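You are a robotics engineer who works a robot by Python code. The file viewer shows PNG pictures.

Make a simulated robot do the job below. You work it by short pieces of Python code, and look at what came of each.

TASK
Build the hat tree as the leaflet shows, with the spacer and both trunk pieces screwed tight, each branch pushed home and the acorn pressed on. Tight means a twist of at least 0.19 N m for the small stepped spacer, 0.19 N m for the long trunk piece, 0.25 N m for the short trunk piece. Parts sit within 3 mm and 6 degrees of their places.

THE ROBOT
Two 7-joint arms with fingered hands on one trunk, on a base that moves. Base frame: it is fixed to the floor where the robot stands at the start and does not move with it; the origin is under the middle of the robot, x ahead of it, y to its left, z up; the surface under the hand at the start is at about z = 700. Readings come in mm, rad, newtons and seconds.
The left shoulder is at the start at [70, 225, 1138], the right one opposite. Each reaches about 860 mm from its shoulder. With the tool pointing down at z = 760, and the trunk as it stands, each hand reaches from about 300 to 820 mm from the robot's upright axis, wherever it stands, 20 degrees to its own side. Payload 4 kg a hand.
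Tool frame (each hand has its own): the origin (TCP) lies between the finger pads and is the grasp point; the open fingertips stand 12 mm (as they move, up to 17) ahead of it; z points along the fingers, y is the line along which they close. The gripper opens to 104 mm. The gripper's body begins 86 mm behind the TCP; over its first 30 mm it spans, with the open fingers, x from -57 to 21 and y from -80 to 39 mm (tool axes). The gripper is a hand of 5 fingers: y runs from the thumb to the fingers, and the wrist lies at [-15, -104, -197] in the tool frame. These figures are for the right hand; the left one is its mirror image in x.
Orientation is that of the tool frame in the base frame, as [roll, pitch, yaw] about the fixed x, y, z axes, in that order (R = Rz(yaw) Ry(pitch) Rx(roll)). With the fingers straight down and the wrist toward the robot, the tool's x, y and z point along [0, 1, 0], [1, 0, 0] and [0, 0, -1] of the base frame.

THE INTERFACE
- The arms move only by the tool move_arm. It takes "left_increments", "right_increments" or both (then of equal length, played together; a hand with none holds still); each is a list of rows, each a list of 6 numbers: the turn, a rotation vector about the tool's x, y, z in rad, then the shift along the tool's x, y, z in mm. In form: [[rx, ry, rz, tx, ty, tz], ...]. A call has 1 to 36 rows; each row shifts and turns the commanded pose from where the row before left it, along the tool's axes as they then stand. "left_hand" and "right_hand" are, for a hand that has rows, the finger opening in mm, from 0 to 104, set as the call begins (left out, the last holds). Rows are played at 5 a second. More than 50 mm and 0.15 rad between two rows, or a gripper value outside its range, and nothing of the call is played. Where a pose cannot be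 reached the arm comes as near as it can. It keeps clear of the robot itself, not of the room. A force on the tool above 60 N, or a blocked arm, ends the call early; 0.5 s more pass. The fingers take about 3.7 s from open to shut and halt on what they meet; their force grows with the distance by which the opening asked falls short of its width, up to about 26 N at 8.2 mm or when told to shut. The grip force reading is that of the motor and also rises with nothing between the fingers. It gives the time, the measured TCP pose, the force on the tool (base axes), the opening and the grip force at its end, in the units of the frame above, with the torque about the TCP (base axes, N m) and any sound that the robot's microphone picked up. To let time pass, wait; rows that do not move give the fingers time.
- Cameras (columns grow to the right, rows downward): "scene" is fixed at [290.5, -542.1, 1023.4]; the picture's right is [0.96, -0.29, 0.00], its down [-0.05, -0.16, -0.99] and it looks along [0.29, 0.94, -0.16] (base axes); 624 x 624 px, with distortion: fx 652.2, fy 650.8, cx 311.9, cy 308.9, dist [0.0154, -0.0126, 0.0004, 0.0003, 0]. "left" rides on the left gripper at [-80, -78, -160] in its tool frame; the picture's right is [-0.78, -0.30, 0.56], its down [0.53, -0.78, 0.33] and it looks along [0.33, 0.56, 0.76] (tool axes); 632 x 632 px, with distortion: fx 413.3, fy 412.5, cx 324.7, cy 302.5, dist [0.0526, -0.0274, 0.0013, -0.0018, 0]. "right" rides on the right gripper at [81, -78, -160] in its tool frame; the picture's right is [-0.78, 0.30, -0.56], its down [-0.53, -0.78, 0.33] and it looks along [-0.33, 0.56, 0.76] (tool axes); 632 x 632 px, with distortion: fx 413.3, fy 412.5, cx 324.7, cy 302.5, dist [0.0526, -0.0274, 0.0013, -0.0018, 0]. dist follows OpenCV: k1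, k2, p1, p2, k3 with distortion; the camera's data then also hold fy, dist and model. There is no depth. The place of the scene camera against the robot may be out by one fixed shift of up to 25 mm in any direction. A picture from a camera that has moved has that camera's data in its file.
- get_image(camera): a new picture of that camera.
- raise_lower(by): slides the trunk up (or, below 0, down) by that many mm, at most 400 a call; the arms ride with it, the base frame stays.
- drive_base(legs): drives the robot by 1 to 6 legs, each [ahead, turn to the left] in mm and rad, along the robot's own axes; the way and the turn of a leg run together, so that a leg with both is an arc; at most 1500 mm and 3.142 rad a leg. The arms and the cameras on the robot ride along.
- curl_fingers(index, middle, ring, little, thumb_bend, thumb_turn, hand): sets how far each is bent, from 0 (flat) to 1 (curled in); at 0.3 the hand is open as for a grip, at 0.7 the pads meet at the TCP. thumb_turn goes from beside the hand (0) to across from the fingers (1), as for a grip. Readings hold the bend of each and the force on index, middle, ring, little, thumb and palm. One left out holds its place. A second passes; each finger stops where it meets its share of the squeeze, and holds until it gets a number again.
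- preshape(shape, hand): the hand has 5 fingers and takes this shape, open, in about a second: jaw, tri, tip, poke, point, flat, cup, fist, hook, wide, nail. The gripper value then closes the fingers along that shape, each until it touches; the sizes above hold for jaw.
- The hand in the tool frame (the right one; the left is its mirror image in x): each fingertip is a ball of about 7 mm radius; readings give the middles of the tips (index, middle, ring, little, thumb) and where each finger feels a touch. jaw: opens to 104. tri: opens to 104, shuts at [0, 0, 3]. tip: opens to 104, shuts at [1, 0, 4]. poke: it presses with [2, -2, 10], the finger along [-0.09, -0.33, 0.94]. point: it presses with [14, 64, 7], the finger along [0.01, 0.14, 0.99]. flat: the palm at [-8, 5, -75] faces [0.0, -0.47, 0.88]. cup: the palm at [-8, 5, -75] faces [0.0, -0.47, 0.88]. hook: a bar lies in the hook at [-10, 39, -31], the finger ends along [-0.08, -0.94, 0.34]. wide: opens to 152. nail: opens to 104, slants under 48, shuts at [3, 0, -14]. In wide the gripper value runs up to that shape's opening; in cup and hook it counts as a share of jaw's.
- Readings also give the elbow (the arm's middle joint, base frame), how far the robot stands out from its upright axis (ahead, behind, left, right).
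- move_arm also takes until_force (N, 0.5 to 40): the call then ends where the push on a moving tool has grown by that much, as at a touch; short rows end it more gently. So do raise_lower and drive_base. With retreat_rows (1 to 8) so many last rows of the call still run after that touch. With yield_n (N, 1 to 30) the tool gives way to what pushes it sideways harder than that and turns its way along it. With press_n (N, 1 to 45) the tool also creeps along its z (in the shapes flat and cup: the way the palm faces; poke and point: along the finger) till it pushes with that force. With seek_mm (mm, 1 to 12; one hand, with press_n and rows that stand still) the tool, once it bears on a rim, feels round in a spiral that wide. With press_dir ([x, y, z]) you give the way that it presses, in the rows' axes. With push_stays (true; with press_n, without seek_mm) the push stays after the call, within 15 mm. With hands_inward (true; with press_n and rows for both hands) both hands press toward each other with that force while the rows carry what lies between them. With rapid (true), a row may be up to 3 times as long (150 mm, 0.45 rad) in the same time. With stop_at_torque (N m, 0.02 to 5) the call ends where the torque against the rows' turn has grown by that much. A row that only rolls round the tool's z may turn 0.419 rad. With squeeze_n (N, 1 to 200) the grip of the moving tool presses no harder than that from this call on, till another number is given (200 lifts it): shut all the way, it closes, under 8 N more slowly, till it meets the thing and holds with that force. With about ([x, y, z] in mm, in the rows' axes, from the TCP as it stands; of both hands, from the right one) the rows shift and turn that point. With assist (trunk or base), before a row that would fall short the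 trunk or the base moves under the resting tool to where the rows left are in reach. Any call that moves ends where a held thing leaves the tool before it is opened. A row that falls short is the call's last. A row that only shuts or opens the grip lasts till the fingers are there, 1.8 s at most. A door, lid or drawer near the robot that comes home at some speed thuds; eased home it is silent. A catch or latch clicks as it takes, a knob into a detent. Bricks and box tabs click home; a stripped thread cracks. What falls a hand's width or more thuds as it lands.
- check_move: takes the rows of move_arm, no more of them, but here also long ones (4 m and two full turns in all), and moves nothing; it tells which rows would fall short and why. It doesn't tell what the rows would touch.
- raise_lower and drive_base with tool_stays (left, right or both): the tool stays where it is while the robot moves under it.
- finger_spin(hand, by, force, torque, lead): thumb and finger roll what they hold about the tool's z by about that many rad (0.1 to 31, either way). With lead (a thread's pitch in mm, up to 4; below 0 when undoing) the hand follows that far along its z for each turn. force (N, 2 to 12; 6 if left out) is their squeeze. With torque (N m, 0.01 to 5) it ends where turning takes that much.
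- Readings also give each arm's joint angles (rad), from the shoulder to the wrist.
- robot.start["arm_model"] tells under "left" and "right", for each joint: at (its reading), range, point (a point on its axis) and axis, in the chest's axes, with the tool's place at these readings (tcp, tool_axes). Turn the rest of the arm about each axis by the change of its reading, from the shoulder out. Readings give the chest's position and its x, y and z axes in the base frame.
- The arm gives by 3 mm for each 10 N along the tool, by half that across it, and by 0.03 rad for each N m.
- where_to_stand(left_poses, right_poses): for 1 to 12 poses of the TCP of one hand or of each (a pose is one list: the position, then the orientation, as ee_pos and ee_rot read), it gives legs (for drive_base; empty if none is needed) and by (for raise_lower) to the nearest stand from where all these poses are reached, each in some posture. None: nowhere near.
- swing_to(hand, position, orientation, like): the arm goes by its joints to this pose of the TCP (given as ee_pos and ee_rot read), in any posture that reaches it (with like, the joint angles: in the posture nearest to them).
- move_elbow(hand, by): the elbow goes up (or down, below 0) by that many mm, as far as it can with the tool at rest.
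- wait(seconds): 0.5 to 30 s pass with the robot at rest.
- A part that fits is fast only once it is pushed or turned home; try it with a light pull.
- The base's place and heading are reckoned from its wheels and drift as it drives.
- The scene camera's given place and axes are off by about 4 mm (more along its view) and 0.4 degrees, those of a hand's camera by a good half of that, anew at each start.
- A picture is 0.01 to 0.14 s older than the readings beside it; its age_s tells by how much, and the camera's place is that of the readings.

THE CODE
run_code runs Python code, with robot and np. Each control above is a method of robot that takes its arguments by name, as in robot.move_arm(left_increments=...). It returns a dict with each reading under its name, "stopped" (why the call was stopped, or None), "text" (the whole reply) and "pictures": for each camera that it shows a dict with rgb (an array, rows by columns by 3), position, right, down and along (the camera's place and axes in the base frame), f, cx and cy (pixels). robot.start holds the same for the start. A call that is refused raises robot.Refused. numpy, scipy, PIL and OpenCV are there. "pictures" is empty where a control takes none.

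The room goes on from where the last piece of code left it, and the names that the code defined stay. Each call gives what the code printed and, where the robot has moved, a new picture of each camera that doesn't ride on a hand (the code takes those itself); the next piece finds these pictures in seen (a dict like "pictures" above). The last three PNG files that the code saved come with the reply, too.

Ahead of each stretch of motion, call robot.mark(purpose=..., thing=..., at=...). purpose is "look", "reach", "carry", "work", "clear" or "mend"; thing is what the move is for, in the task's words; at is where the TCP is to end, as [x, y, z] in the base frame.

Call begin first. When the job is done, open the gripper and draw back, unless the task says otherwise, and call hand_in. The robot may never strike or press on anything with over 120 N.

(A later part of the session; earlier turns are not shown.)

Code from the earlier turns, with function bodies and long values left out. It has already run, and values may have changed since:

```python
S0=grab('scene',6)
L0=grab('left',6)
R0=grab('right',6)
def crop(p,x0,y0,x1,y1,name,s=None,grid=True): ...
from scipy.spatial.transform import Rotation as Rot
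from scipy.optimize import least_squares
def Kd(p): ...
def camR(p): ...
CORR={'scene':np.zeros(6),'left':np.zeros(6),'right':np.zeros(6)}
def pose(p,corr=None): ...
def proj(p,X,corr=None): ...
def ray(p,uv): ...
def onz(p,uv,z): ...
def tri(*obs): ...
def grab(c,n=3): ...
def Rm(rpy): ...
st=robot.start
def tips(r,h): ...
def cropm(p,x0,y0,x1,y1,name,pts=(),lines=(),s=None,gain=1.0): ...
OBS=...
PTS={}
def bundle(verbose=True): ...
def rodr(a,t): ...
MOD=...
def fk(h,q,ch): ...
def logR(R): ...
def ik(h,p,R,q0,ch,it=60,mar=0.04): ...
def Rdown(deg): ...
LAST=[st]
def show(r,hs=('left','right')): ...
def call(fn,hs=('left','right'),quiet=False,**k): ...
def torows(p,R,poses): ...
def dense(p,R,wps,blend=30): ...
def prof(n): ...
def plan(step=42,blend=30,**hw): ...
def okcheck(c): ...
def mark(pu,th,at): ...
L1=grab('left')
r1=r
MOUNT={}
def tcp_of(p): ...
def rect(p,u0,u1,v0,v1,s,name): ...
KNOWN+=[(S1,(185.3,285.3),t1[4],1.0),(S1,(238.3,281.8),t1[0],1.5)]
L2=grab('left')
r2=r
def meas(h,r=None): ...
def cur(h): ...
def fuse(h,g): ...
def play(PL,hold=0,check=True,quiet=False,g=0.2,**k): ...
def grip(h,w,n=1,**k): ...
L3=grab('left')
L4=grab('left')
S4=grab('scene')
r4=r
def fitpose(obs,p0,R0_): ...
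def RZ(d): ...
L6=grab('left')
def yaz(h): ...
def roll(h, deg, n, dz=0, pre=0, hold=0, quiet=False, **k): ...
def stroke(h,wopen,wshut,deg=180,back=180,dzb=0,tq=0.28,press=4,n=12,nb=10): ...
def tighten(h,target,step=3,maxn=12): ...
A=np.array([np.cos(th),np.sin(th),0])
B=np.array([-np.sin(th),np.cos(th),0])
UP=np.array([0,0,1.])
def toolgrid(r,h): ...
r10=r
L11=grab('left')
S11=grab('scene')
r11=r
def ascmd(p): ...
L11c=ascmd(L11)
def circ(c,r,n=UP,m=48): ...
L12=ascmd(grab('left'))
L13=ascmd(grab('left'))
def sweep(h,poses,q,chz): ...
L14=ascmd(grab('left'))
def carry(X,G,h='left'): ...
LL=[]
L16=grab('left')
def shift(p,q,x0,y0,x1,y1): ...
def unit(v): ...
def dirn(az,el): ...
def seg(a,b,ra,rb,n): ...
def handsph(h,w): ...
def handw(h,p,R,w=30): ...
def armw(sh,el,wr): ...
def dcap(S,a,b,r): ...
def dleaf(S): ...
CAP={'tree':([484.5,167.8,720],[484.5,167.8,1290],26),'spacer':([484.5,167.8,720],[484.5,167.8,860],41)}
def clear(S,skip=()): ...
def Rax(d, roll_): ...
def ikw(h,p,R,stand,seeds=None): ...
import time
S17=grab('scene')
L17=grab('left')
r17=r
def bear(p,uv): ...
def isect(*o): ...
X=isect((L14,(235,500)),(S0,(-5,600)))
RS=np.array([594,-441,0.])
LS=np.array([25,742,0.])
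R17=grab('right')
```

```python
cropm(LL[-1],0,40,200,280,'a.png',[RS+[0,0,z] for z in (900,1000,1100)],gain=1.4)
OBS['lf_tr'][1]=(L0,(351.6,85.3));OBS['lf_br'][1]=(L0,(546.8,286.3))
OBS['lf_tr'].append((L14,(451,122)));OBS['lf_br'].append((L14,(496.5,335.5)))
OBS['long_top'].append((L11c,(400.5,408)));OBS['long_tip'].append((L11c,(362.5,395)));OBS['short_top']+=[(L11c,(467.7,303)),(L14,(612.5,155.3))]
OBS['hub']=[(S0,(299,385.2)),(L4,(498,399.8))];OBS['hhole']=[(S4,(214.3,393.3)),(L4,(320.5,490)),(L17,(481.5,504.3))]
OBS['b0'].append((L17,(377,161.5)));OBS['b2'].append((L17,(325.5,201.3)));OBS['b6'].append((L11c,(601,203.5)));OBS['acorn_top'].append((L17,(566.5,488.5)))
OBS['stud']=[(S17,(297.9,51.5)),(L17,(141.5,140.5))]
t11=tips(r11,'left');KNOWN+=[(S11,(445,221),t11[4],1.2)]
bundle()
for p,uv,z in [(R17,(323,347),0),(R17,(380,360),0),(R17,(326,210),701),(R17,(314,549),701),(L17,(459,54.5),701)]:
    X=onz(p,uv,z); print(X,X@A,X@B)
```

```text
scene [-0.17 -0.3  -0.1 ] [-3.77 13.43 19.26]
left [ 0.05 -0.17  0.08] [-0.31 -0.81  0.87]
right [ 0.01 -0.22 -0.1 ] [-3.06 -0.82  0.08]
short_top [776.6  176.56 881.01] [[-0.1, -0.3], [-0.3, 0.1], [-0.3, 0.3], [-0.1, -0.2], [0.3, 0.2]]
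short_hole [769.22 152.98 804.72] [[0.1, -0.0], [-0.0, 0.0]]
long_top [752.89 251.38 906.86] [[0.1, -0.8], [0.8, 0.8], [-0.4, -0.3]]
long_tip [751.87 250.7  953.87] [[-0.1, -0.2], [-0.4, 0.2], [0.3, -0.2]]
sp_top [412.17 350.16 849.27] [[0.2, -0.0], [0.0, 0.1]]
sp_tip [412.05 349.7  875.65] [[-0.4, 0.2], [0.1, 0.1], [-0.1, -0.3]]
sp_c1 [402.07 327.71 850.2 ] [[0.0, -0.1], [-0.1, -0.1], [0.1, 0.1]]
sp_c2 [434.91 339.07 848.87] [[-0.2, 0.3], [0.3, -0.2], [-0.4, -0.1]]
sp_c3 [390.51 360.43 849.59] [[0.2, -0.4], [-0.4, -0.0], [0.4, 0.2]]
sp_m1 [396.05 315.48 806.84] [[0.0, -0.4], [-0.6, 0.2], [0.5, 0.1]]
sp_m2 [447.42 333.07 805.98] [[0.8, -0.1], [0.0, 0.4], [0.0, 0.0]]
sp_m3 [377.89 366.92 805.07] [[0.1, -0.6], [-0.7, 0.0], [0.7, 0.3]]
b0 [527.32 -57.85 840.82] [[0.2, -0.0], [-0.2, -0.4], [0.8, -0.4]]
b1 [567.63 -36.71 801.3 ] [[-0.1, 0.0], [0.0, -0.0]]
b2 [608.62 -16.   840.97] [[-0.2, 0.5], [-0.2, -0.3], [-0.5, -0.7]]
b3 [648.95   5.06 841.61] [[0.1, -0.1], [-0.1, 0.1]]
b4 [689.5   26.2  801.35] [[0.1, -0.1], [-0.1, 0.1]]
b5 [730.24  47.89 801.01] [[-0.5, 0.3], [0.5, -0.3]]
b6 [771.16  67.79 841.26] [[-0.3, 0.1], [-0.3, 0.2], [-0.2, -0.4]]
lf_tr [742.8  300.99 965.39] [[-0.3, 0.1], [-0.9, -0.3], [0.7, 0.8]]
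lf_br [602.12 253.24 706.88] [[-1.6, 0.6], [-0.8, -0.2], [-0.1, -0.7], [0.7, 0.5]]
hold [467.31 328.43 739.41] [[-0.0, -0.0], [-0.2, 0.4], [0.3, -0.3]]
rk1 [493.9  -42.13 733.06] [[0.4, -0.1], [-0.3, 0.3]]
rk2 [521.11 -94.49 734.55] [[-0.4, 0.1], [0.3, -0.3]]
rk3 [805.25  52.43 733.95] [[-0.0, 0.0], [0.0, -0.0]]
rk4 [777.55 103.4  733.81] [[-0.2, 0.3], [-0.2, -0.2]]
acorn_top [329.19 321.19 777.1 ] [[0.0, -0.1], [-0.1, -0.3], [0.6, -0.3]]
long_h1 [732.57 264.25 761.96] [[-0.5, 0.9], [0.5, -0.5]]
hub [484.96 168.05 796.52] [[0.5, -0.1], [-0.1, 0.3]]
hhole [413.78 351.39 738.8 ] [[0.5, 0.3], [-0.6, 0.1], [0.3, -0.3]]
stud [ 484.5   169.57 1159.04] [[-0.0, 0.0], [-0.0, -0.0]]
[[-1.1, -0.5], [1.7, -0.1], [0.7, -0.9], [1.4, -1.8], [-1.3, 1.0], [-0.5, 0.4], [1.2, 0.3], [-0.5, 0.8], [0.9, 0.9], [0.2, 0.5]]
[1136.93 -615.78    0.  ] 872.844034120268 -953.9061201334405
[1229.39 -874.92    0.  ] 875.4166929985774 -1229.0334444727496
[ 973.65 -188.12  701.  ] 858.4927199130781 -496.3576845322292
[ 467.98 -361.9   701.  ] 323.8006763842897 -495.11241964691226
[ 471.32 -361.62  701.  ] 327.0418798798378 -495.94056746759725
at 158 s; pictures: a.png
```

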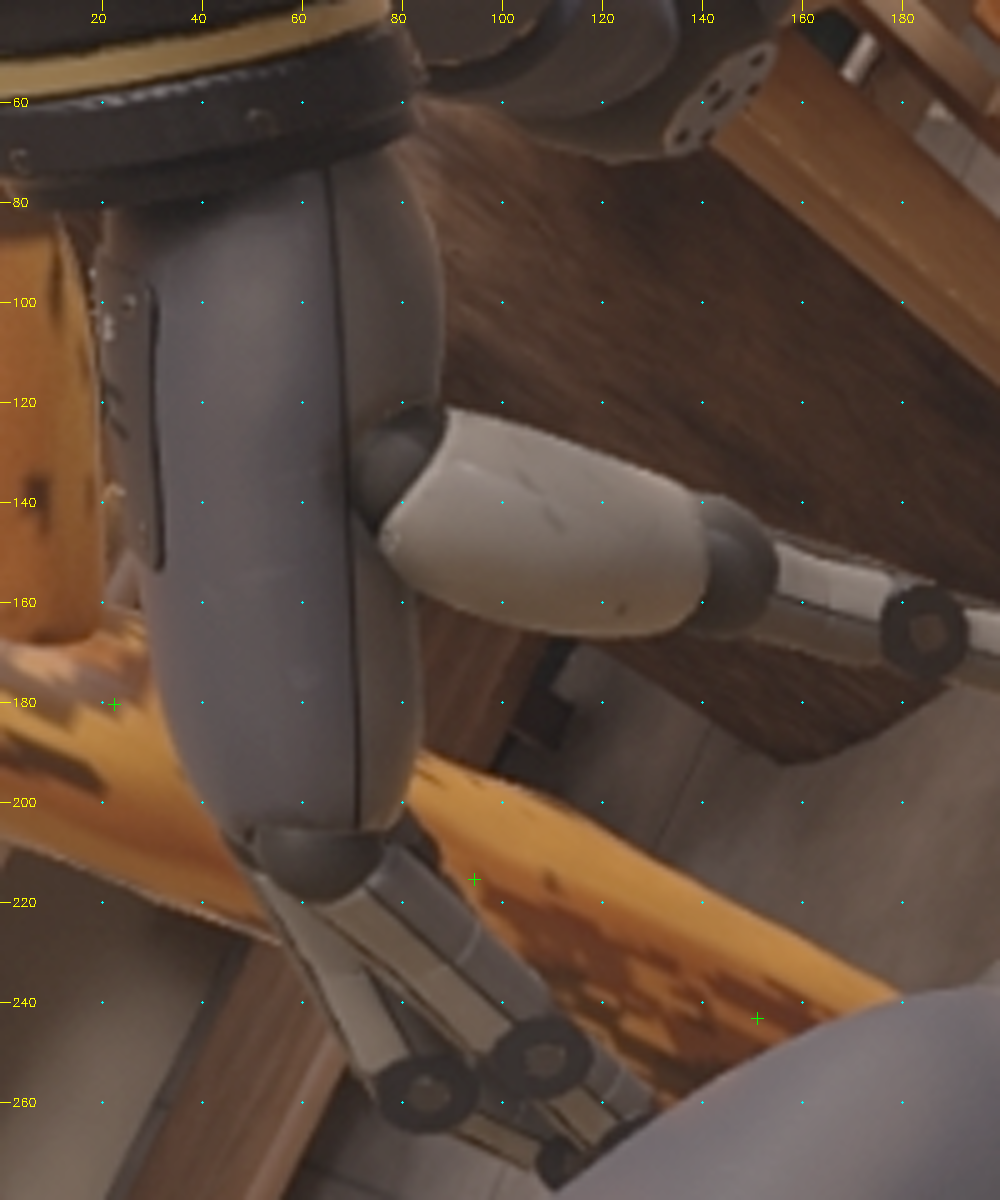

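```python
def family(h,q,ch,step=0.06,n=60,mar=0.0):
    # all postures that keep the tool pose, along the self-motion
    m=MOD[h];p,R,_,_=fk(h,q,ch);out=[np.array(q,float)]
    for sg in (1,-1):
        qq=np.array(q,float);prev=None
        for i in range(n):
            pp,RR,Ps,As=fk(h,qq,ch);J=np.vstack([np.cross(As,pp-Ps).T/300,As.T]);v=np.linalg.svd(J)[2][-1]
            if prev is None: v=v*sg*np.sign(v[np.argmax(np.abs(v))])
            elif v@prev<0: v=-v
            prev=v;e=np.concatenate([(p-pp)/300,logR(R@RR.T)]);qq=qq+step*v+np.linalg.pinv(J)@e
            if np.minimum(qq-m['rng'][:,0],m['rng'][:,1]-qq).min()<mar: break
            out.append(qq.copy()) if sg>0 else out.insert(0,qq.copy())
    return np.array(out)
def swivel(h,q):
    Ps=fk(h,q,[0,0,0])[2];a=unit(Ps[5]-Ps[1]);dn=unit(-UP+a*a[2]);o=np.cross(a,dn)*(1 if h=='left' else -1);e=Ps[3]-Ps[1]
    return np.degrees(np.arctan2(e@o,e@dn))
DATA=[('left',x['left_joint angles']) for x in (st,r1,r2,r4,r10,r11,r17)]+[('right',st['right_joint angles']),('left',[1.372,0.737,-1.457,2.178,0.817,-1.85,1.841]),('left',[1.765,0.738,-1.389,1.45,2.318,-1.712,-1.232])]
for h,q in DATA:
    F=family(h,q,[0,0,0]); print(np.array(q),'sw %.0f range %.0f %.0f'%(swivel(h,q),swivel(h,F[0]),swivel(h,F[-1])))
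```

```text
[ 0.61  1.    0.02  2.08  1.05 -1.82  0.42] sw 44 range 30 89
[-0.01  1.02  0.08  2.42  0.66 -1.66  0.93] sw 60 range 13 96
[-0.15  0.96  0.03  2.37  0.5  -1.51  0.91] sw 61 range -31 104
[ 1.03  0.8  -0.95  2.29  0.71 -2.01  1.48] sw 66 range 135 66
[ 1.29  0.61 -1.26  1.41  1.95 -1.85 -1.78] sw 75 range 140 63
[ 1.52  0.54 -1.32  0.88  1.42 -1.07 -0.04] sw 77 range 140 -67
[ 1.92  1.47 -1.42  2.11  2.08 -1.36 -0.32] sw 76 range 85 33
[ 1.45  0.58 -1.    2.07  1.04 -1.92  1.21] sw 68 range 151 62
[ 1.37  0.74 -1.46  2.18  0.82 -1.85  1.84] sw 83 range 143 70
[ 1.76  0.74 -1.39  1.45  2.32 -1.71 -1.23] sw 81 range 123 54
at 158 s; pictures: none, as the robot has not moved
```

```python
def RX(d): return Rot.from_euler('x',d,degrees=True).as_matrix()
def RY(d): return Rot.from_euler('y',d,degrees=True).as_matrix()
fuse('right',0.5)
mark('reach','square collar',(580,-190,900))
call('preshape',hs=('right',),quiet=True,shape='tri',hand='right')
RL=Rdown(-72)@RX(-62); print(RL[:,2])
r=play(plan(right=[((515,-125,960),Rdown(0)),((580,-190,900),Rdown(0))],left=[((370,215,1070),RL)]),hold=1,right_hand=64)
print(r['left_elbow'],r['right_elbow'])
S18=grab('scene');L18=grab('left');R18=grab('right');r18=r
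cropm(L18,0,0,632,632,'a.png',[RS+[0,0,z] for z in range(900,1700,100)],gain=1.3,s=2)
cropm(R18,0,0,632,632,'b.png',[PTS['b%d'%i] for i in range(7)],gain=1.3,s=2)
```

```text
[ 0.27 -0.84 -0.47]
t 163.6 stopped: None
  right [579.9, -189.0, 898.9] z [0.003, -0.001, -1.0] yaz 0.0 F [-0.5, -0.4, 0.3] T [0.01, -0.01, 0.0] open 64.0 grip 0.1 ff [0.0, 0.0, 0.0, 0.1, 0.1, 0.0]
  left [369.6, 215.0, 1070.7] z [0.271, -0.841, -0.469] yaz -72.1 F [0.0, -0.4, 0.2] T [0.03, 0.03, -0.03] open 64.2 grip 0.1 ff [0.1, 0.0, 0.0, 0.0, 0.1, 0.0]
   {"left joints allow a turn about the tool's z of": [0.0, -0.873], "right joints allow a turn about the tool's z of": [2.269, -3.491]}
   meas-cmd [-0.1  1.  -1.1] [-0.06 -0.15  0.01]
   meas-cmd [-0.4  0.   0.7] [-0.03 -0.01 -0.12]
[30.3, 532.6, 1005.8] [299.9, -457.7, 1059.8]
at 164 s; pictures: scene, a.png, b.png
```

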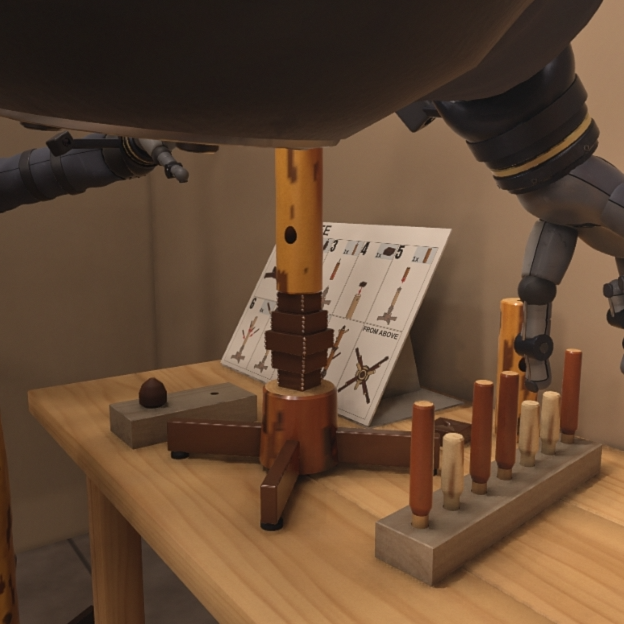

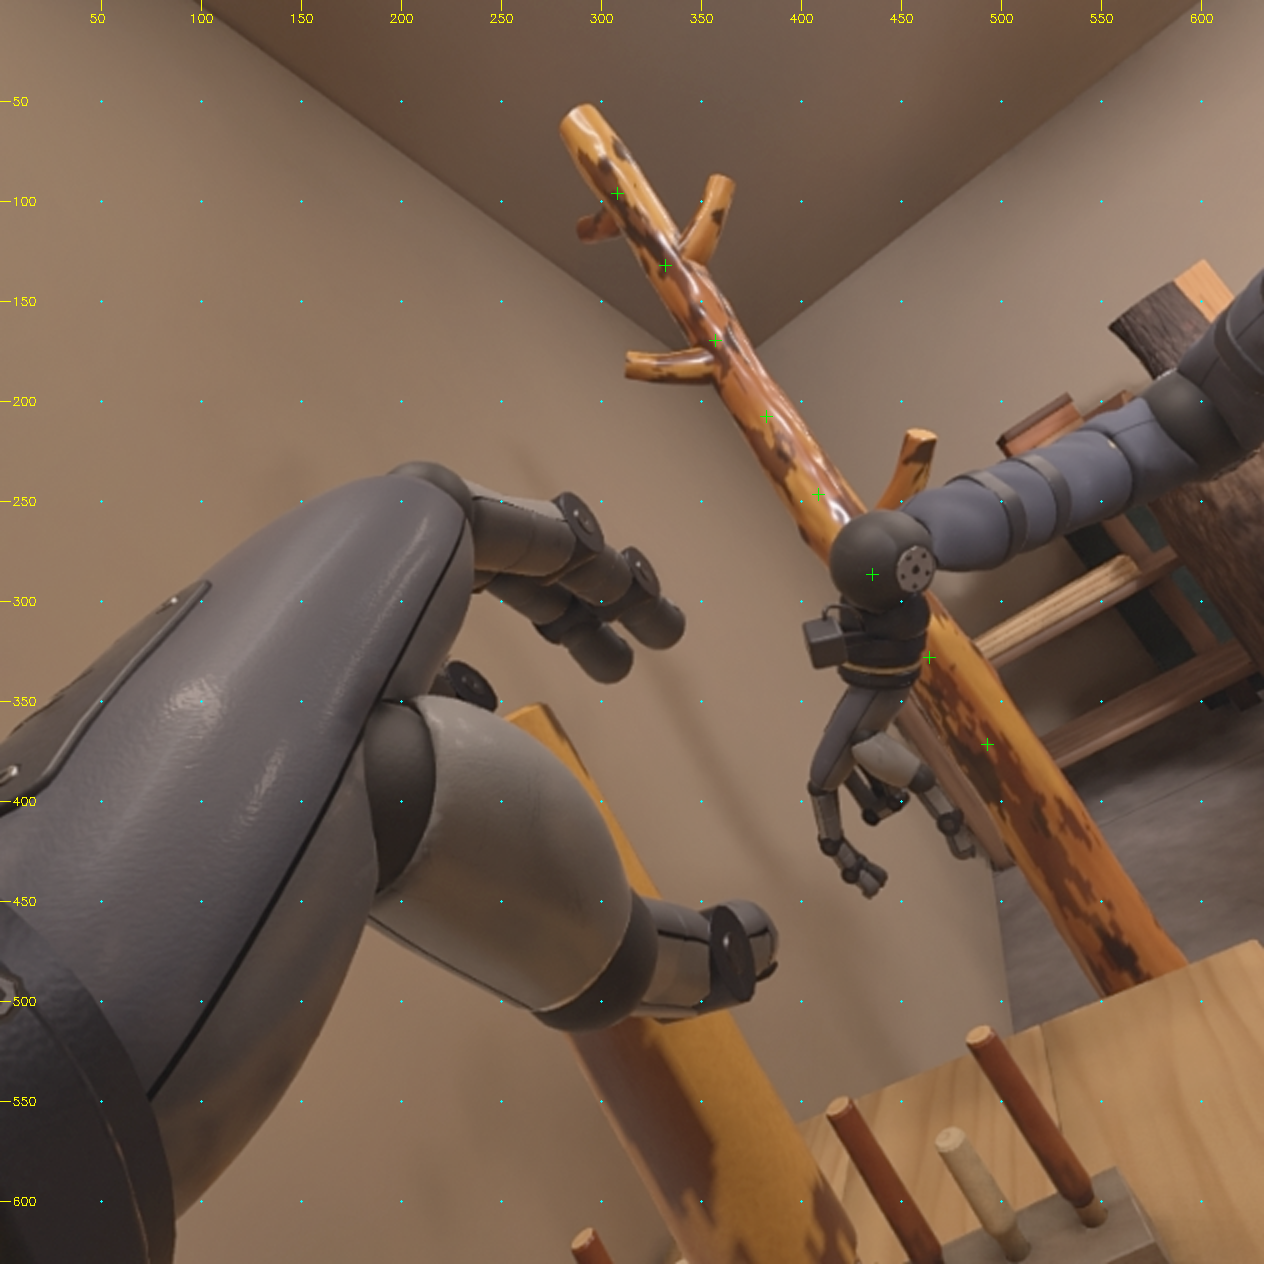

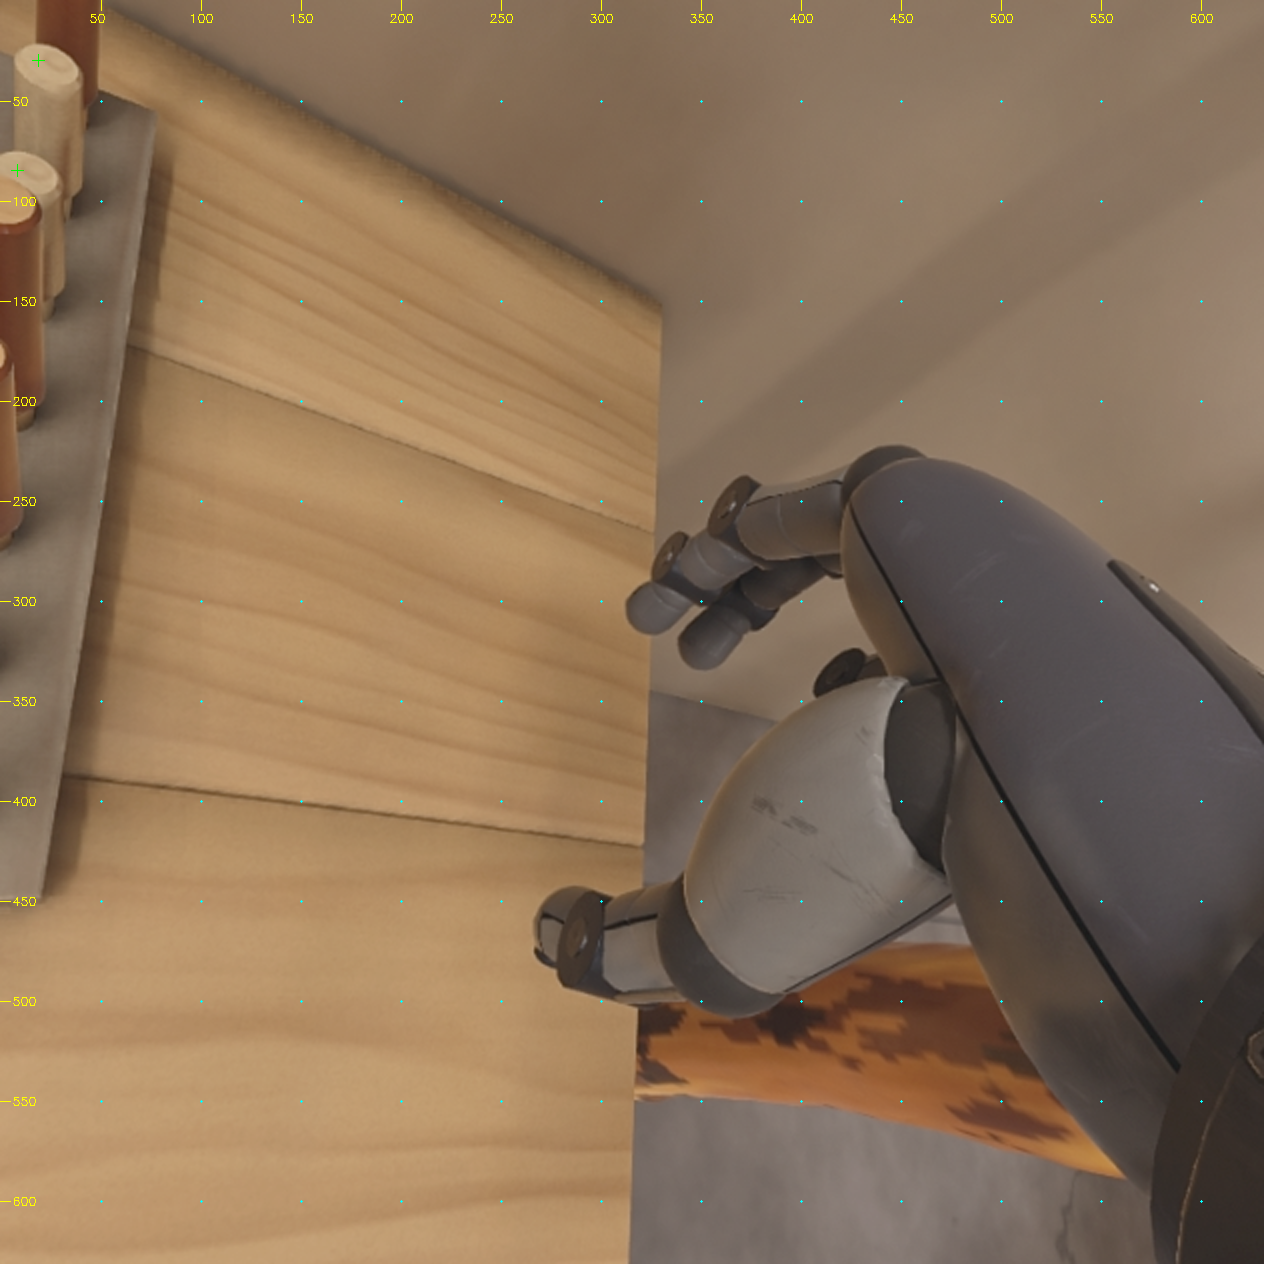

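```python
OBS['b5'].append((R18,(23.5,32.5)));OBS['b4'].append((R18,(12.5,87)))
for k,uv in dict(b0=(489.5,517),b1=(474.5,568),b2=(419.7,552.5),b6=(292,618)).items(): OBS[k].append((L18,uv))
tr18=tips(r18,'right')
bundle(False)
for i in range(7): print(i,*tri(*OBS['b%d'%i]))
o,v=ray(L18,(459,218))
for t in (750,800,850,900): X=o+t*v; print(X,np.linalg.norm((X-RS)[:2]))
CAP.update(rs=(RS,RS+[0,0,1700],45),rsb=(RS+[0,0,1090],[476,-420,1215],28),rsb2=(RS+[0,0,1460],[490,-450,1560],30),ls=(LS,LS+[0,0,1700],50),lsb=(LS+[0,0,1250],LS+[0,0,1600],135))
mark('reach','square collar',(669,19,900))
r=call('drive_base',legs=[[60,0.333]])
print(r['robot x, y, heading'],r['left_elbow'],r['right_elbow'],r['chest position'])
fuse('left',1);fuse('right',1)
S19=grab('scene');L19=grab('left');R19=grab('right');r19=r
cropm(L19,0,0,632,632,'a.png',[PTS[k] for k in ('b0','b1','b2','b3','b4','b5','b6','short_top','stud')],gain=1.3,s=2)
cropm(R19,0,0,632,632,'b.png',[PTS['b%d'%i] for i in range(7)],gain=1.3,s=2)
cropm(S19,380,100,624,400,'c.png',tips(r,'right'),gain=1.3)
```

```text
scene [-0.12 -0.27 -0.09] [-4.18 13.96 18.31]
left [ 0.01 -0.21  0.13] [-0.31 -1.27  0.12]
right [-0.03  0.05 -0.26] [-3.35 -0.64 -2.9 ]
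0 [526.77 -58.86 841.1 ] [[0.2, -0.2], [-0.0, -0.8], [1.3, -1.1], [0.1, 0.5]]
1 [566.87 -38.05 801.72] [[-0.1, -0.1], [0.2, 0.0], [-0.0, 0.2]]
2 [608.14 -16.94 841.21] [[-0.3, 0.4], [-0.1, -0.2], [-0.1, -1.3], [-0.5, 0.4]]
3 [648.68   4.31 841.73] [[0.1, -0.1], [-0.1, 0.1]]
4 [689.18  24.48 801.5 ] [[0.6, 0.2], [0.6, 0.6], [-0.5, -0.3]]
5 [730.17  46.04 801.15] [[0.3, 0.6], [1.4, 0.3], [-0.8, -0.3]]
6 [771.04  67.21 841.54] [[-0.3, -0.0], [-0.3, 0.3], [0.2, -0.8], [-0.8, 0.9]]
[ 452.19 -352.51 1172.82] 167.16001742497554
[ 466.4  -400.02 1179.18] 134.01783972413995
[ 480.62 -447.53 1185.54] 113.57036187978736
[ 494.83 -495.04 1191.9 ] 112.93718884875742
t 165.6 stopped: None
  left [337.3, 335.7, 1070.6] z [0.535, -0.701, -0.472] yaz -52.6 F [0.3, -0.4, 0.2] T [-0.01, -0.01, -0.02] open 64.2 grip 0.0 ff [0.0, 0.1, 0.0, 0.0, 0.0, 0.1]
  right [669.2, 21.8, 899.5] z [-0.002, 0.0, -1.0] yaz 19.3 F [-0.1, -0.2, 0.6] T [0.0, 0.01, 0.02] open 64.0 grip 0.1 ff [0.1, 0.1, 0.0, 0.1, 0.0, 0.0]
[61.7, 10.9, 0.342] [-89.2, 524.4, 1003.3] [494.7, -321.2, 1059.2] [59.8, 8.9, 1116.8]
at 166 s; pictures: scene, a.png, b.png, c.png
```

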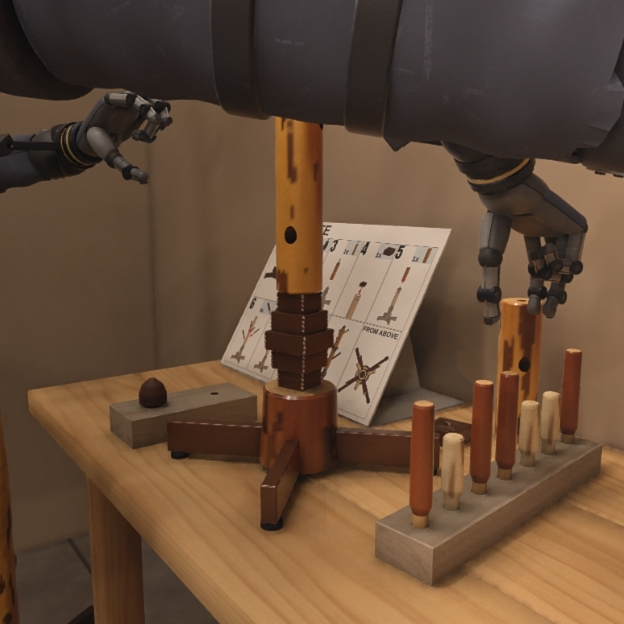

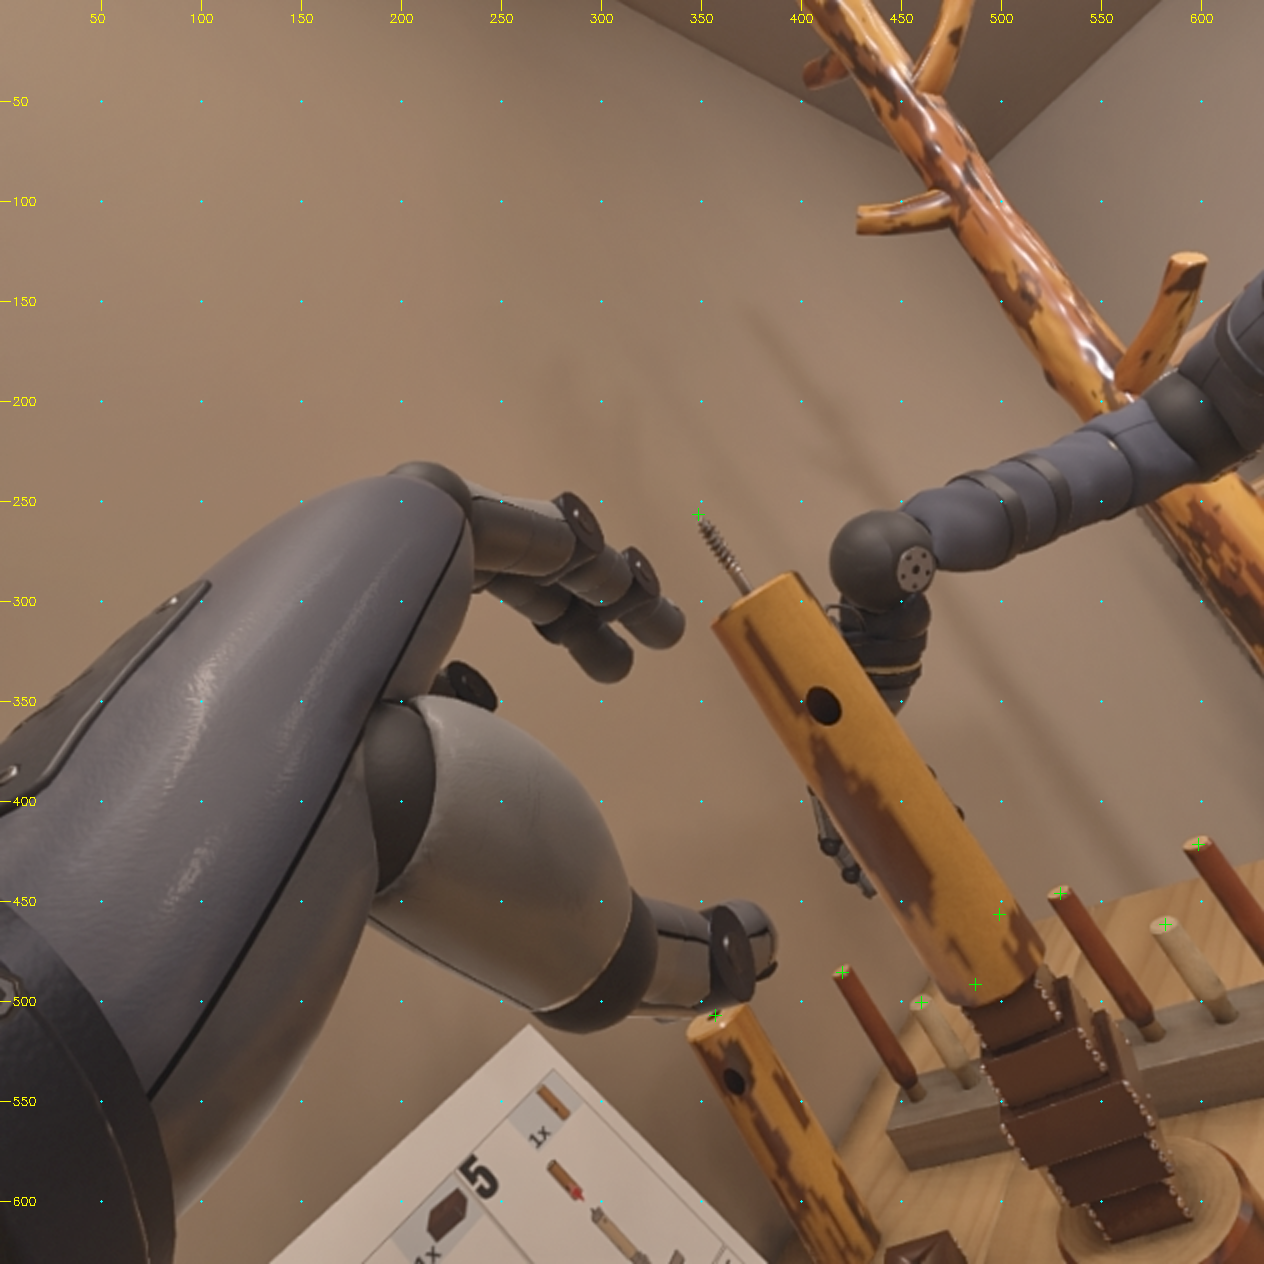

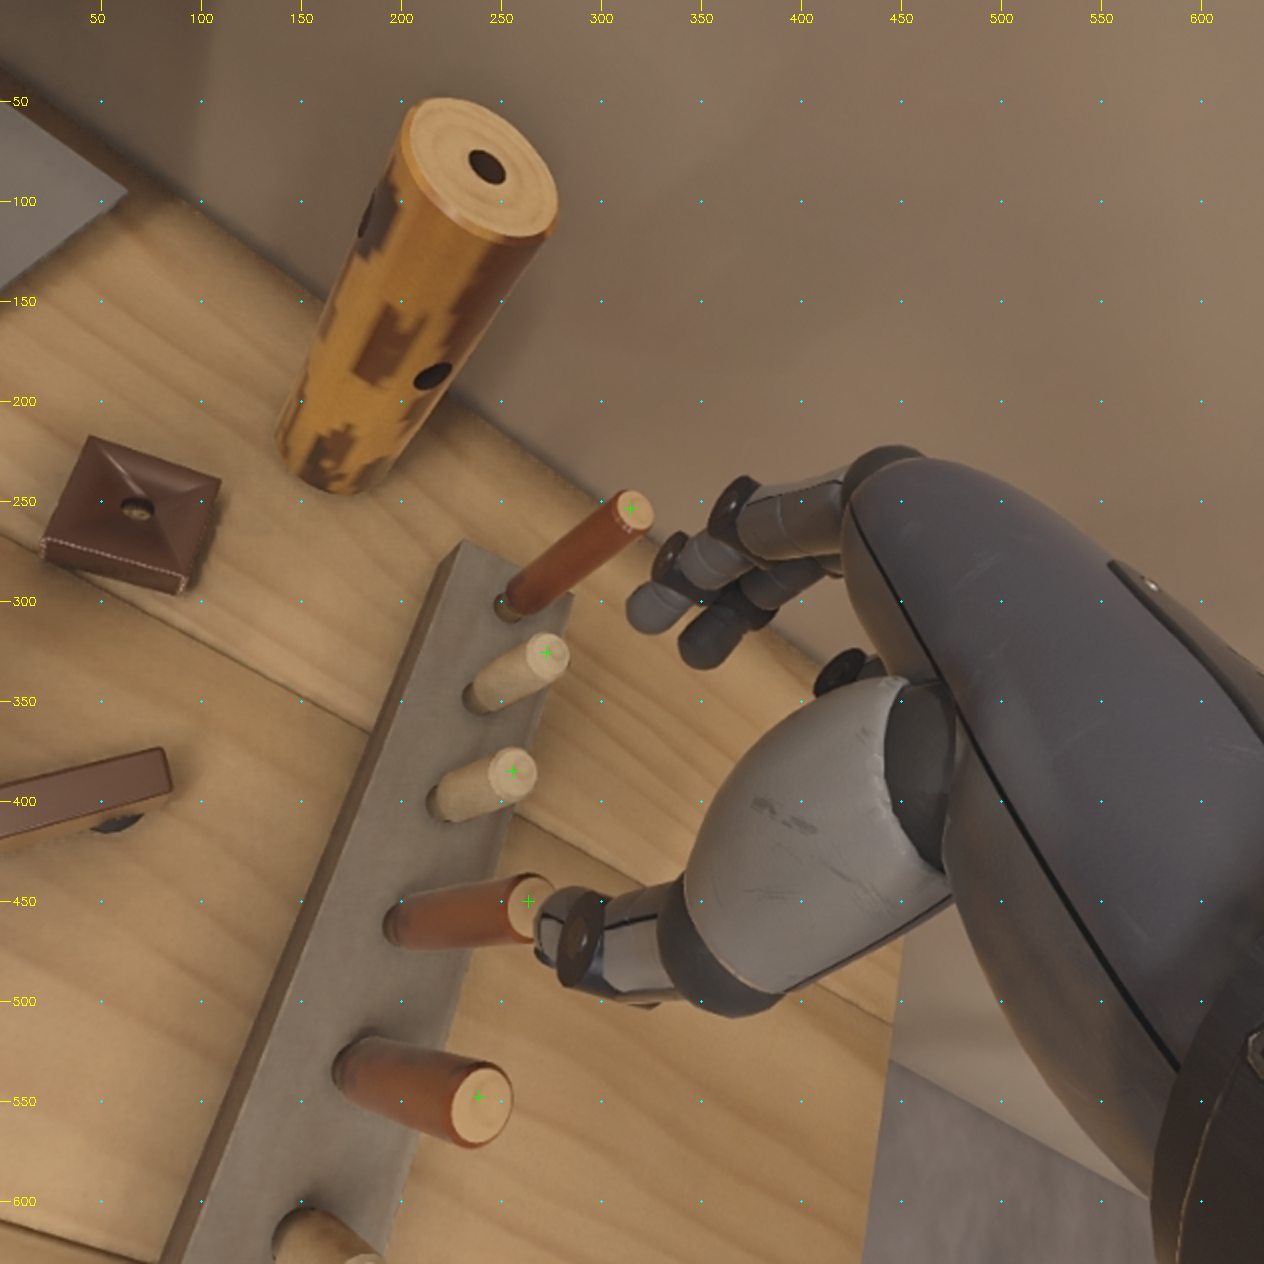

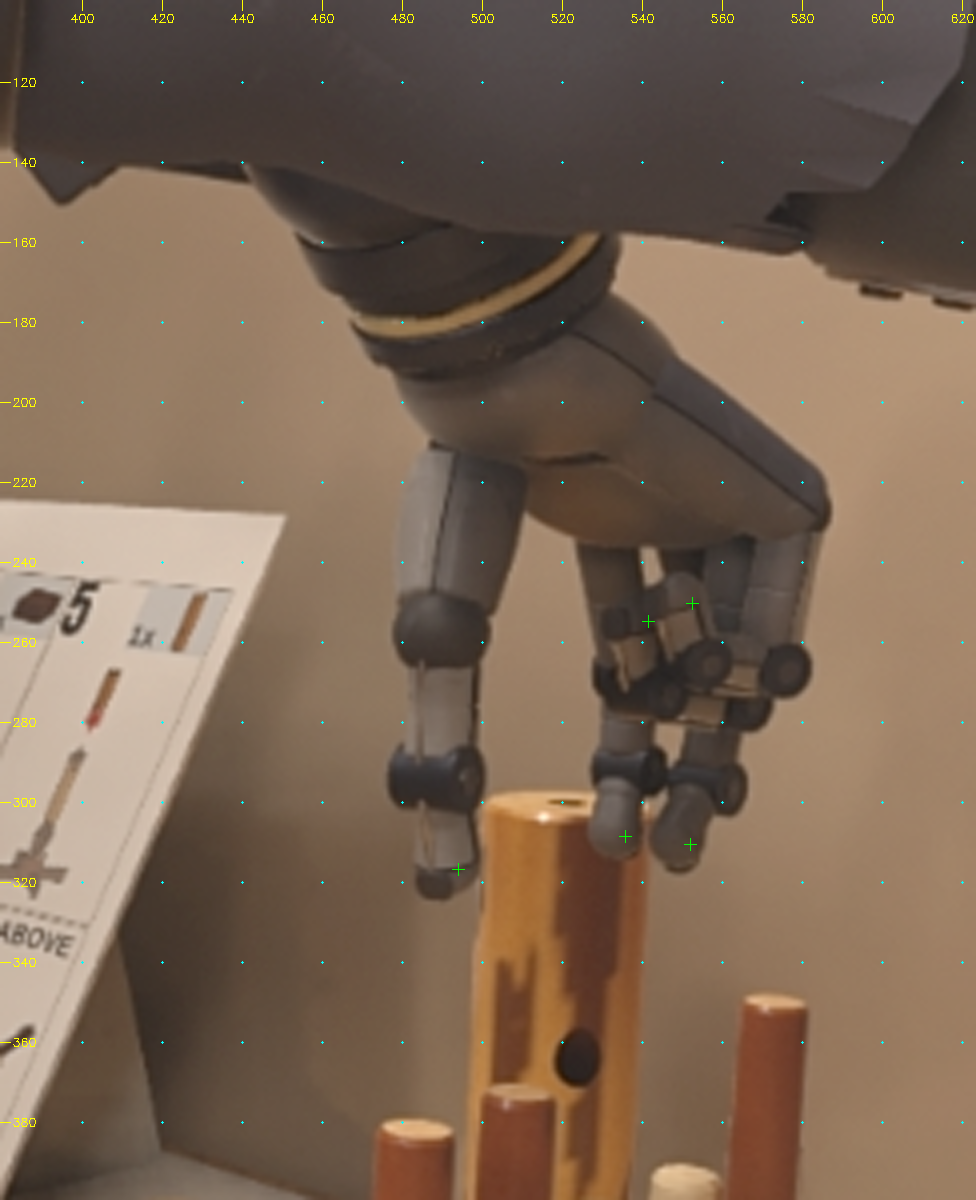

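```python
def pose(p,corr=None):
    c=(corr or CORR)[p['name']]+p.get('own',0); R=camR(p)
    R2,t=R@Rot.from_rotvec(c[:3]).as_matrix(), np.array(p['position'],float)+R@c[3:]
    if p.get('old'):
        o=(corr or CORR)['odo'];M=RZ(np.degrees(o[2])); return M@R2,M@t+[o[0],o[1],0]
    return R2,t
CORR['odo']=np.zeros(3)
for p in [L0,R0,L1,L2,L3,L4,L6,L11,L11c,L12,L13,L14,L16,L17,R17,L18,R18]+LL: p['old']=True
KN=[(p,uv,X,s,True) for p,uv,X,s in KNOWN]
t19=tips(r19,'right');KN+=[(S19,(491.5,316.5),t19[4],1.3,False),(S19,(533.3,307.7),t19[0],1.3,False),(S19,(549.3,310.2),t19[1],1.3,False)]
for k,uv in dict(b6=(316.7,254.5),b5=(273.3,326.2),b4=(256.2,385.5),b2=(240.5,551.7),short_top=(242.7,82.8),short_hole=(215.5,187.2),rk4=(231,269),rk3=(286,296)).items(): OBS[k].append((R19,uv))
for k,uv in dict(b0=(597.7,421.5),b1=(580.7,461),b2=(528.7,445),b5=(459.3,500),b6=(420,484.7),stud=(349,256.5),lf_tr=(263.5,511),short_top=(356,508)).items(): OBS[k].append((L19,uv))
OBS['col_a']=[(L0,(546.5,173.5)),(R19,(109.5,239.3)),(L11c,(577.3,409)),(L14,(591.5,274)),(R0,(17,148.5))]
OBS['col_d']=[(L0,(530,206.5)),(R19,(44.5,217)),(L11c,(576.8,464.5)),(L14,(550.7,283.3))]
OBS['col_h']=[(L0,(558.5,193)),(R19,(67.7,253.5)),(L11c,(610.5,442.3)),(L14,(575.7,294.7))]
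SELF=[('right',(325.5,303),(9,39,4)),('right',(351,321.5),(-9,39,4)),('left',(329,311.5),(-9,39,4)),('left',(303.5,328),(9,39,4))]
for h,prs in (('right',[(st,R0),(r17,R17),(r18,R18),(r19,R19)]),('left',[(st,L0),(r1,L1),(r2,L2),(r4,L4),(r11,L11),(r17,L17),(r18,L18),(r19,L19)])):
    MOUNT[h]=(Rot.from_matrix([meas(h,rr)[1].T@camR(pp) for rr,pp in prs]).mean().as_matrix(),np.mean([meas(h,rr)[1].T@(pp['position']-meas(h,rr)[0]) for rr,pp in prs]+[np.array([81 if h=='right' else -80,-78,-160])]*4,0)); print(MOUNT[h][1])
def toolcam(h):
    q=dict(L0 if h=='left' else R0);q.pop('old',0);q.pop('own',0);M,t=MOUNT[h];q.update(position=t,right=M[:,0],down=M[:,1],along=M[:,2]);return q
def pj(p,R,t,X):
    Y=(np.atleast_2d(X)-t)@R;x=Y[:,0]/Y[:,2];y=Y[:,1]/Y[:,2];k1,k2,p1,p2,_=p['dist'];r2=x*x+y*y;f=1+k1*r2+k2*r2*r2
    return np.c_[p['f']*(x*f+2*p1*x*y+p2*(r2+2*x*x))+p['cx'],p['fy']*(y*f+p1*(r2+2*y*y)+2*p2*x*y)+p['cy']]
def bundle(showk=()):
    names=list(OBS);pics=[]
    for n in names:
        for p,uv in OBS[n]:
            if p['name']!='scene' and not any(p is q for q in pics): pics.append(p)
    m=21+6*len(pics)
    X0=np.concatenate([CORR[c] for c in ('scene','left','right','odo')]+[p.get('own',np.zeros(6)) for p in pics]+[tri(*OBS[n])[0] for n in names])
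    grp=[(p,[i for i,n in enumerate(names) for q,uv in OBS[n] if (q is p or q['name']==p['name']=='scene')],np.array([uv for n in names for q,uv in OBS[n] if (q is p or q['name']==p['name']=='scene')])) for p in pics+[S0]]
    TC={h:toolcam(h) for h in ('left','right')}
    def res(x):
        C={'scene':x[:6],'left':x[6:12],'right':x[12:18],'odo':x[18:21]}
        r=[x[:3]/0.006,x[3:6]/15,x[6:9]/0.004,x[9:12]/2,x[12:15]/0.004,x[15:18]/2,x[18:20]/2,x[20:21]/0.006]
        for i,p in enumerate(pics): p['own']=x[21+6*i:27+6*i].copy(); r+=[p['own'][:3]/0.002,p['own'][3:]/0.8]
        Rs,ts=pose(S0,C);M=RZ(np.degrees(x[20]))
        for p,uv,X,s,old in KN: r.append((pj(p,Rs,ts,M@X+[x[18],x[19],0] if old else X)[0]-uv)/s)
        for h,uv,X in SELF: r.append((pj(TC[h],*pose(TC[h],C),np.array(X,float))[0]-uv)/1.5)
        Pn=x[m:].reshape(-1,3)
        for p,ix,uv in grp: r.append(((pj(p,*pose(p,C),Pn[ix])-uv)/(0.5 if p['name']=='scene' else 0.8)).ravel())
        return np.concatenate(r)
    s=least_squares(res,X0,loss='soft_l1',f_scale=2,x_scale='jac',max_nfev=12);x=s.x;rr=res(x)
    CORR.update({'scene':x[:6],'left':x[6:12],'right':x[12:18],'odo':x[18:21]})
    for c in ('scene','left','right'): print(c,np.degrees(CORR[c][:3]),CORR[c][3:])
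    print('odo',x[18:20],np.degrees(x[20]),'rms',rr.std())
    for n in names:
        X,e=tri(*OBS[n]); PTS[n]=X
        if n.startswith(tuple(showk)) or np.abs(e).max()>1.5: print(n,X,np.abs(e).max())
    print('self',[np.round(proj(TC[h],np.array(X,float))-uv,1) for h,uv,X in SELF])
_asc=ascmd
def ascmd(p):
    q=_asc(p);q.pop('own',0);return q
t0=time.time();bundle(('b','col','short','stud','hub','acorn'));print(time.time()-t0)
```

```text
[  80.44  -77.85 -159.94]
[ -80.08  -77.85 -159.36]
scene [-0.11 -0.06 -0.09] [-5.72 14.85 14.46]
left [ 0.09 -0.    0.12] [-1.17 -1.75 -0.24]
right [-0.01 -0.17 -0.03] [-1.08  1.1  -1.29]
odo [ 0.25 -0.84] -0.05769544343129658 rms 0.4085405307705714
short_top [778.9  173.52 880.37] 0.8
short_hole [770.53 149.64 804.15] 0.1
b0 [526.62 -61.86 840.48] 0.6
b1 [567.14 -40.73 800.91] 0.1
b2 [608.24 -20.36 840.88] 0.8
b3 [649.1    1.19 841.2 ] 0.2
b4 [689.93  22.23 800.72] 0.2
b5 [730.68  43.43 800.9 ] 0.9
b6 [772.46  63.65 841.08] 0.5
acorn_top [329.31 319.34 776.49] 0.3
hub [485.32 166.41 795.63] 0.3
stud [ 484.66  166.61 1159.86] 0.2
col_a [717.78 177.14 721.58] 0.6
col_d [691.42 213.27 723.19] 0.5
col_h [686.08 182.4  721.77] 0.4
self [array([-0. ,  0.7]), array([0.6, 0.1]), array([ 0.1, -2. ]), array([-0.8, -0.5])]
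3.0601582527160645
at 166 s; pictures: none, as the robot has not moved
```

```python
AX=np.array([485,166.5,0.])
CAP.update(tree=(AX+[0,0,720],AX+[0,0,1100],26),stud=(AX+[0,0,1100],AX+[0,0,1157],4),spacer=(AX+[0,0,720],AX+[0,0,850],41),short=([778.9,173.5,700],[778.9,173.5,870],26))
for i in range(7): CAP['b%d'%i]=(PTS['b%d'%i]*[1,1,0]+[0,0,730],PTS['b%d'%i]-[0,0,5],10)
for a_ in (64,154,244,334): CAP['leg%d'%a_]=(AX+[0,0,738],AX+[0,0,738]+155*dirn(a_,0),11)
def stand():
    r=LAST[0]; return np.array(r['chest position'],float),np.array(r['chest axes'],float).T
def sim(h,poses,w=30,held=None,skip=(),q=None,dz=0,full=False):
    o,M=stand();o=o+[0,0,dz];q=np.array(LAST[0][h+'_joint angles'] if q is None else q,float);m=MOD[h];out=[]
    lo=m['rng'][:,0];hi=m['rng'][:,1]
    for p,R in poses:
        pl=M.T@(p-o);Rl=M.T@R
        for k in range(12):
            pp,RR,Ps,As=fk(h,q,[0,0,0]);e=np.r_[(pl-pp)/300,logR(Rl@RR.T)];J=np.vstack([np.cross(As,pp-Ps).T/300,As.T]);Ji=J.T@np.linalg.inv(J@J.T+1e-4*np.eye(6))
            push=np.maximum(0,0.3-(q-lo))-np.maximum(0,0.3-(hi-q))
            dq=Ji@e+(np.eye(7)-Ji@J)@(0.3*push);dq*=min(1,0.3/max(np.abs(dq).max(),1e-9));q=np.clip(q+dq,lo,hi)
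        pp,RR,Ps,As=fk(h,q,[0,0,0]);Pw=Ps@M.T+o;err=np.linalg.norm(pl-pp)+100*np.linalg.norm(logR(Rl@RR.T))
        out.append(dict(err=err,mg=np.minimum(q-lo,hi-q).min(),hand=clear(handw(h,p,R,w),skip),arm=clear(armw(Pw[1],Pw[3],Pw[5]),skip),held=clear(np.c_[held[:,:3]@R.T+p,held[:,3]],skip) if held is not None else (999,''),el=Pw[3],q=q,sw=swivel(h,q),S=np.r_[handw(h,p,R,w),armw(Pw[1],Pw[3],Pw[5])]))
    if full:
        for x,(p,R) in zip(out,poses): print(p,'e%.0f m%.2f'%(x['err'],x['mg']),x['hand'],x['arm'],x['held'],np.round(x['el']),x['q'])
    print(h,len(poses),'rows: err %.1f margin %.2f'%(max(x['err'] for x in out),min(x['mg'] for x in out)),'hand',min(x['hand'] for x in out),'arm',min(x['arm'] for x in out),'held',min(x['held'] for x in out),'elbow',np.round(out[-1]['el']),'sw %.0f'%out[-1]['sw'],out[-1]['q'])
    return out
PL=plan(right=[((672,130,885),Rdown(32)),((684,183,830),Rdown(36.1)),((686,182.4,765),Rdown(36.1))],step=30,blend=25)
o=sim('right',PL['right']+[(np.array([686,182.4,717.]),Rdown(36.1))],58)
mark('reach','square collar',(686,182.4,717))
if min(x['hand'][0] for x in o)>5:
    r=play(PL,hold=1,right_hand=58); r20=r
    R20=grab('right');S20=grab('scene');R20c=ascmd(R20)
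    cropm(R20c,100,200,450,550,'a.png',[PTS[k] for k in ('col_a','col_d','col_h')],gain=1.3)
```

```text
right 12 rows: err 0.0 margin 0.64 hand (14, 'short') arm (59, 'b2') held (999, '') elbow [ 499. -175.  975.] sw 77 [ 1.1   0.35 -1.45  1.26  0.7  -0.9   0.82]
t 168.2 stopped: None
  right [687.1, 182.1, 764.5] z [0.002, -0.001, -1.0] yaz 36.1 F [-0.4, 0.4, -0.4] T [-0.01, 0.02, 0.01] open 56.7 grip 0.0 ff [0.0, 0.1, 0.0, 0.0, 0.1, 0.0]
   {"right joints allow a turn about the tool's z of": [1.745, -1.396]}
   meas-cmd [ 1.1 -0.3 -0.5] [-0.07 -0.09  0.01]
at 169 s; pictures: scene, a.png
```

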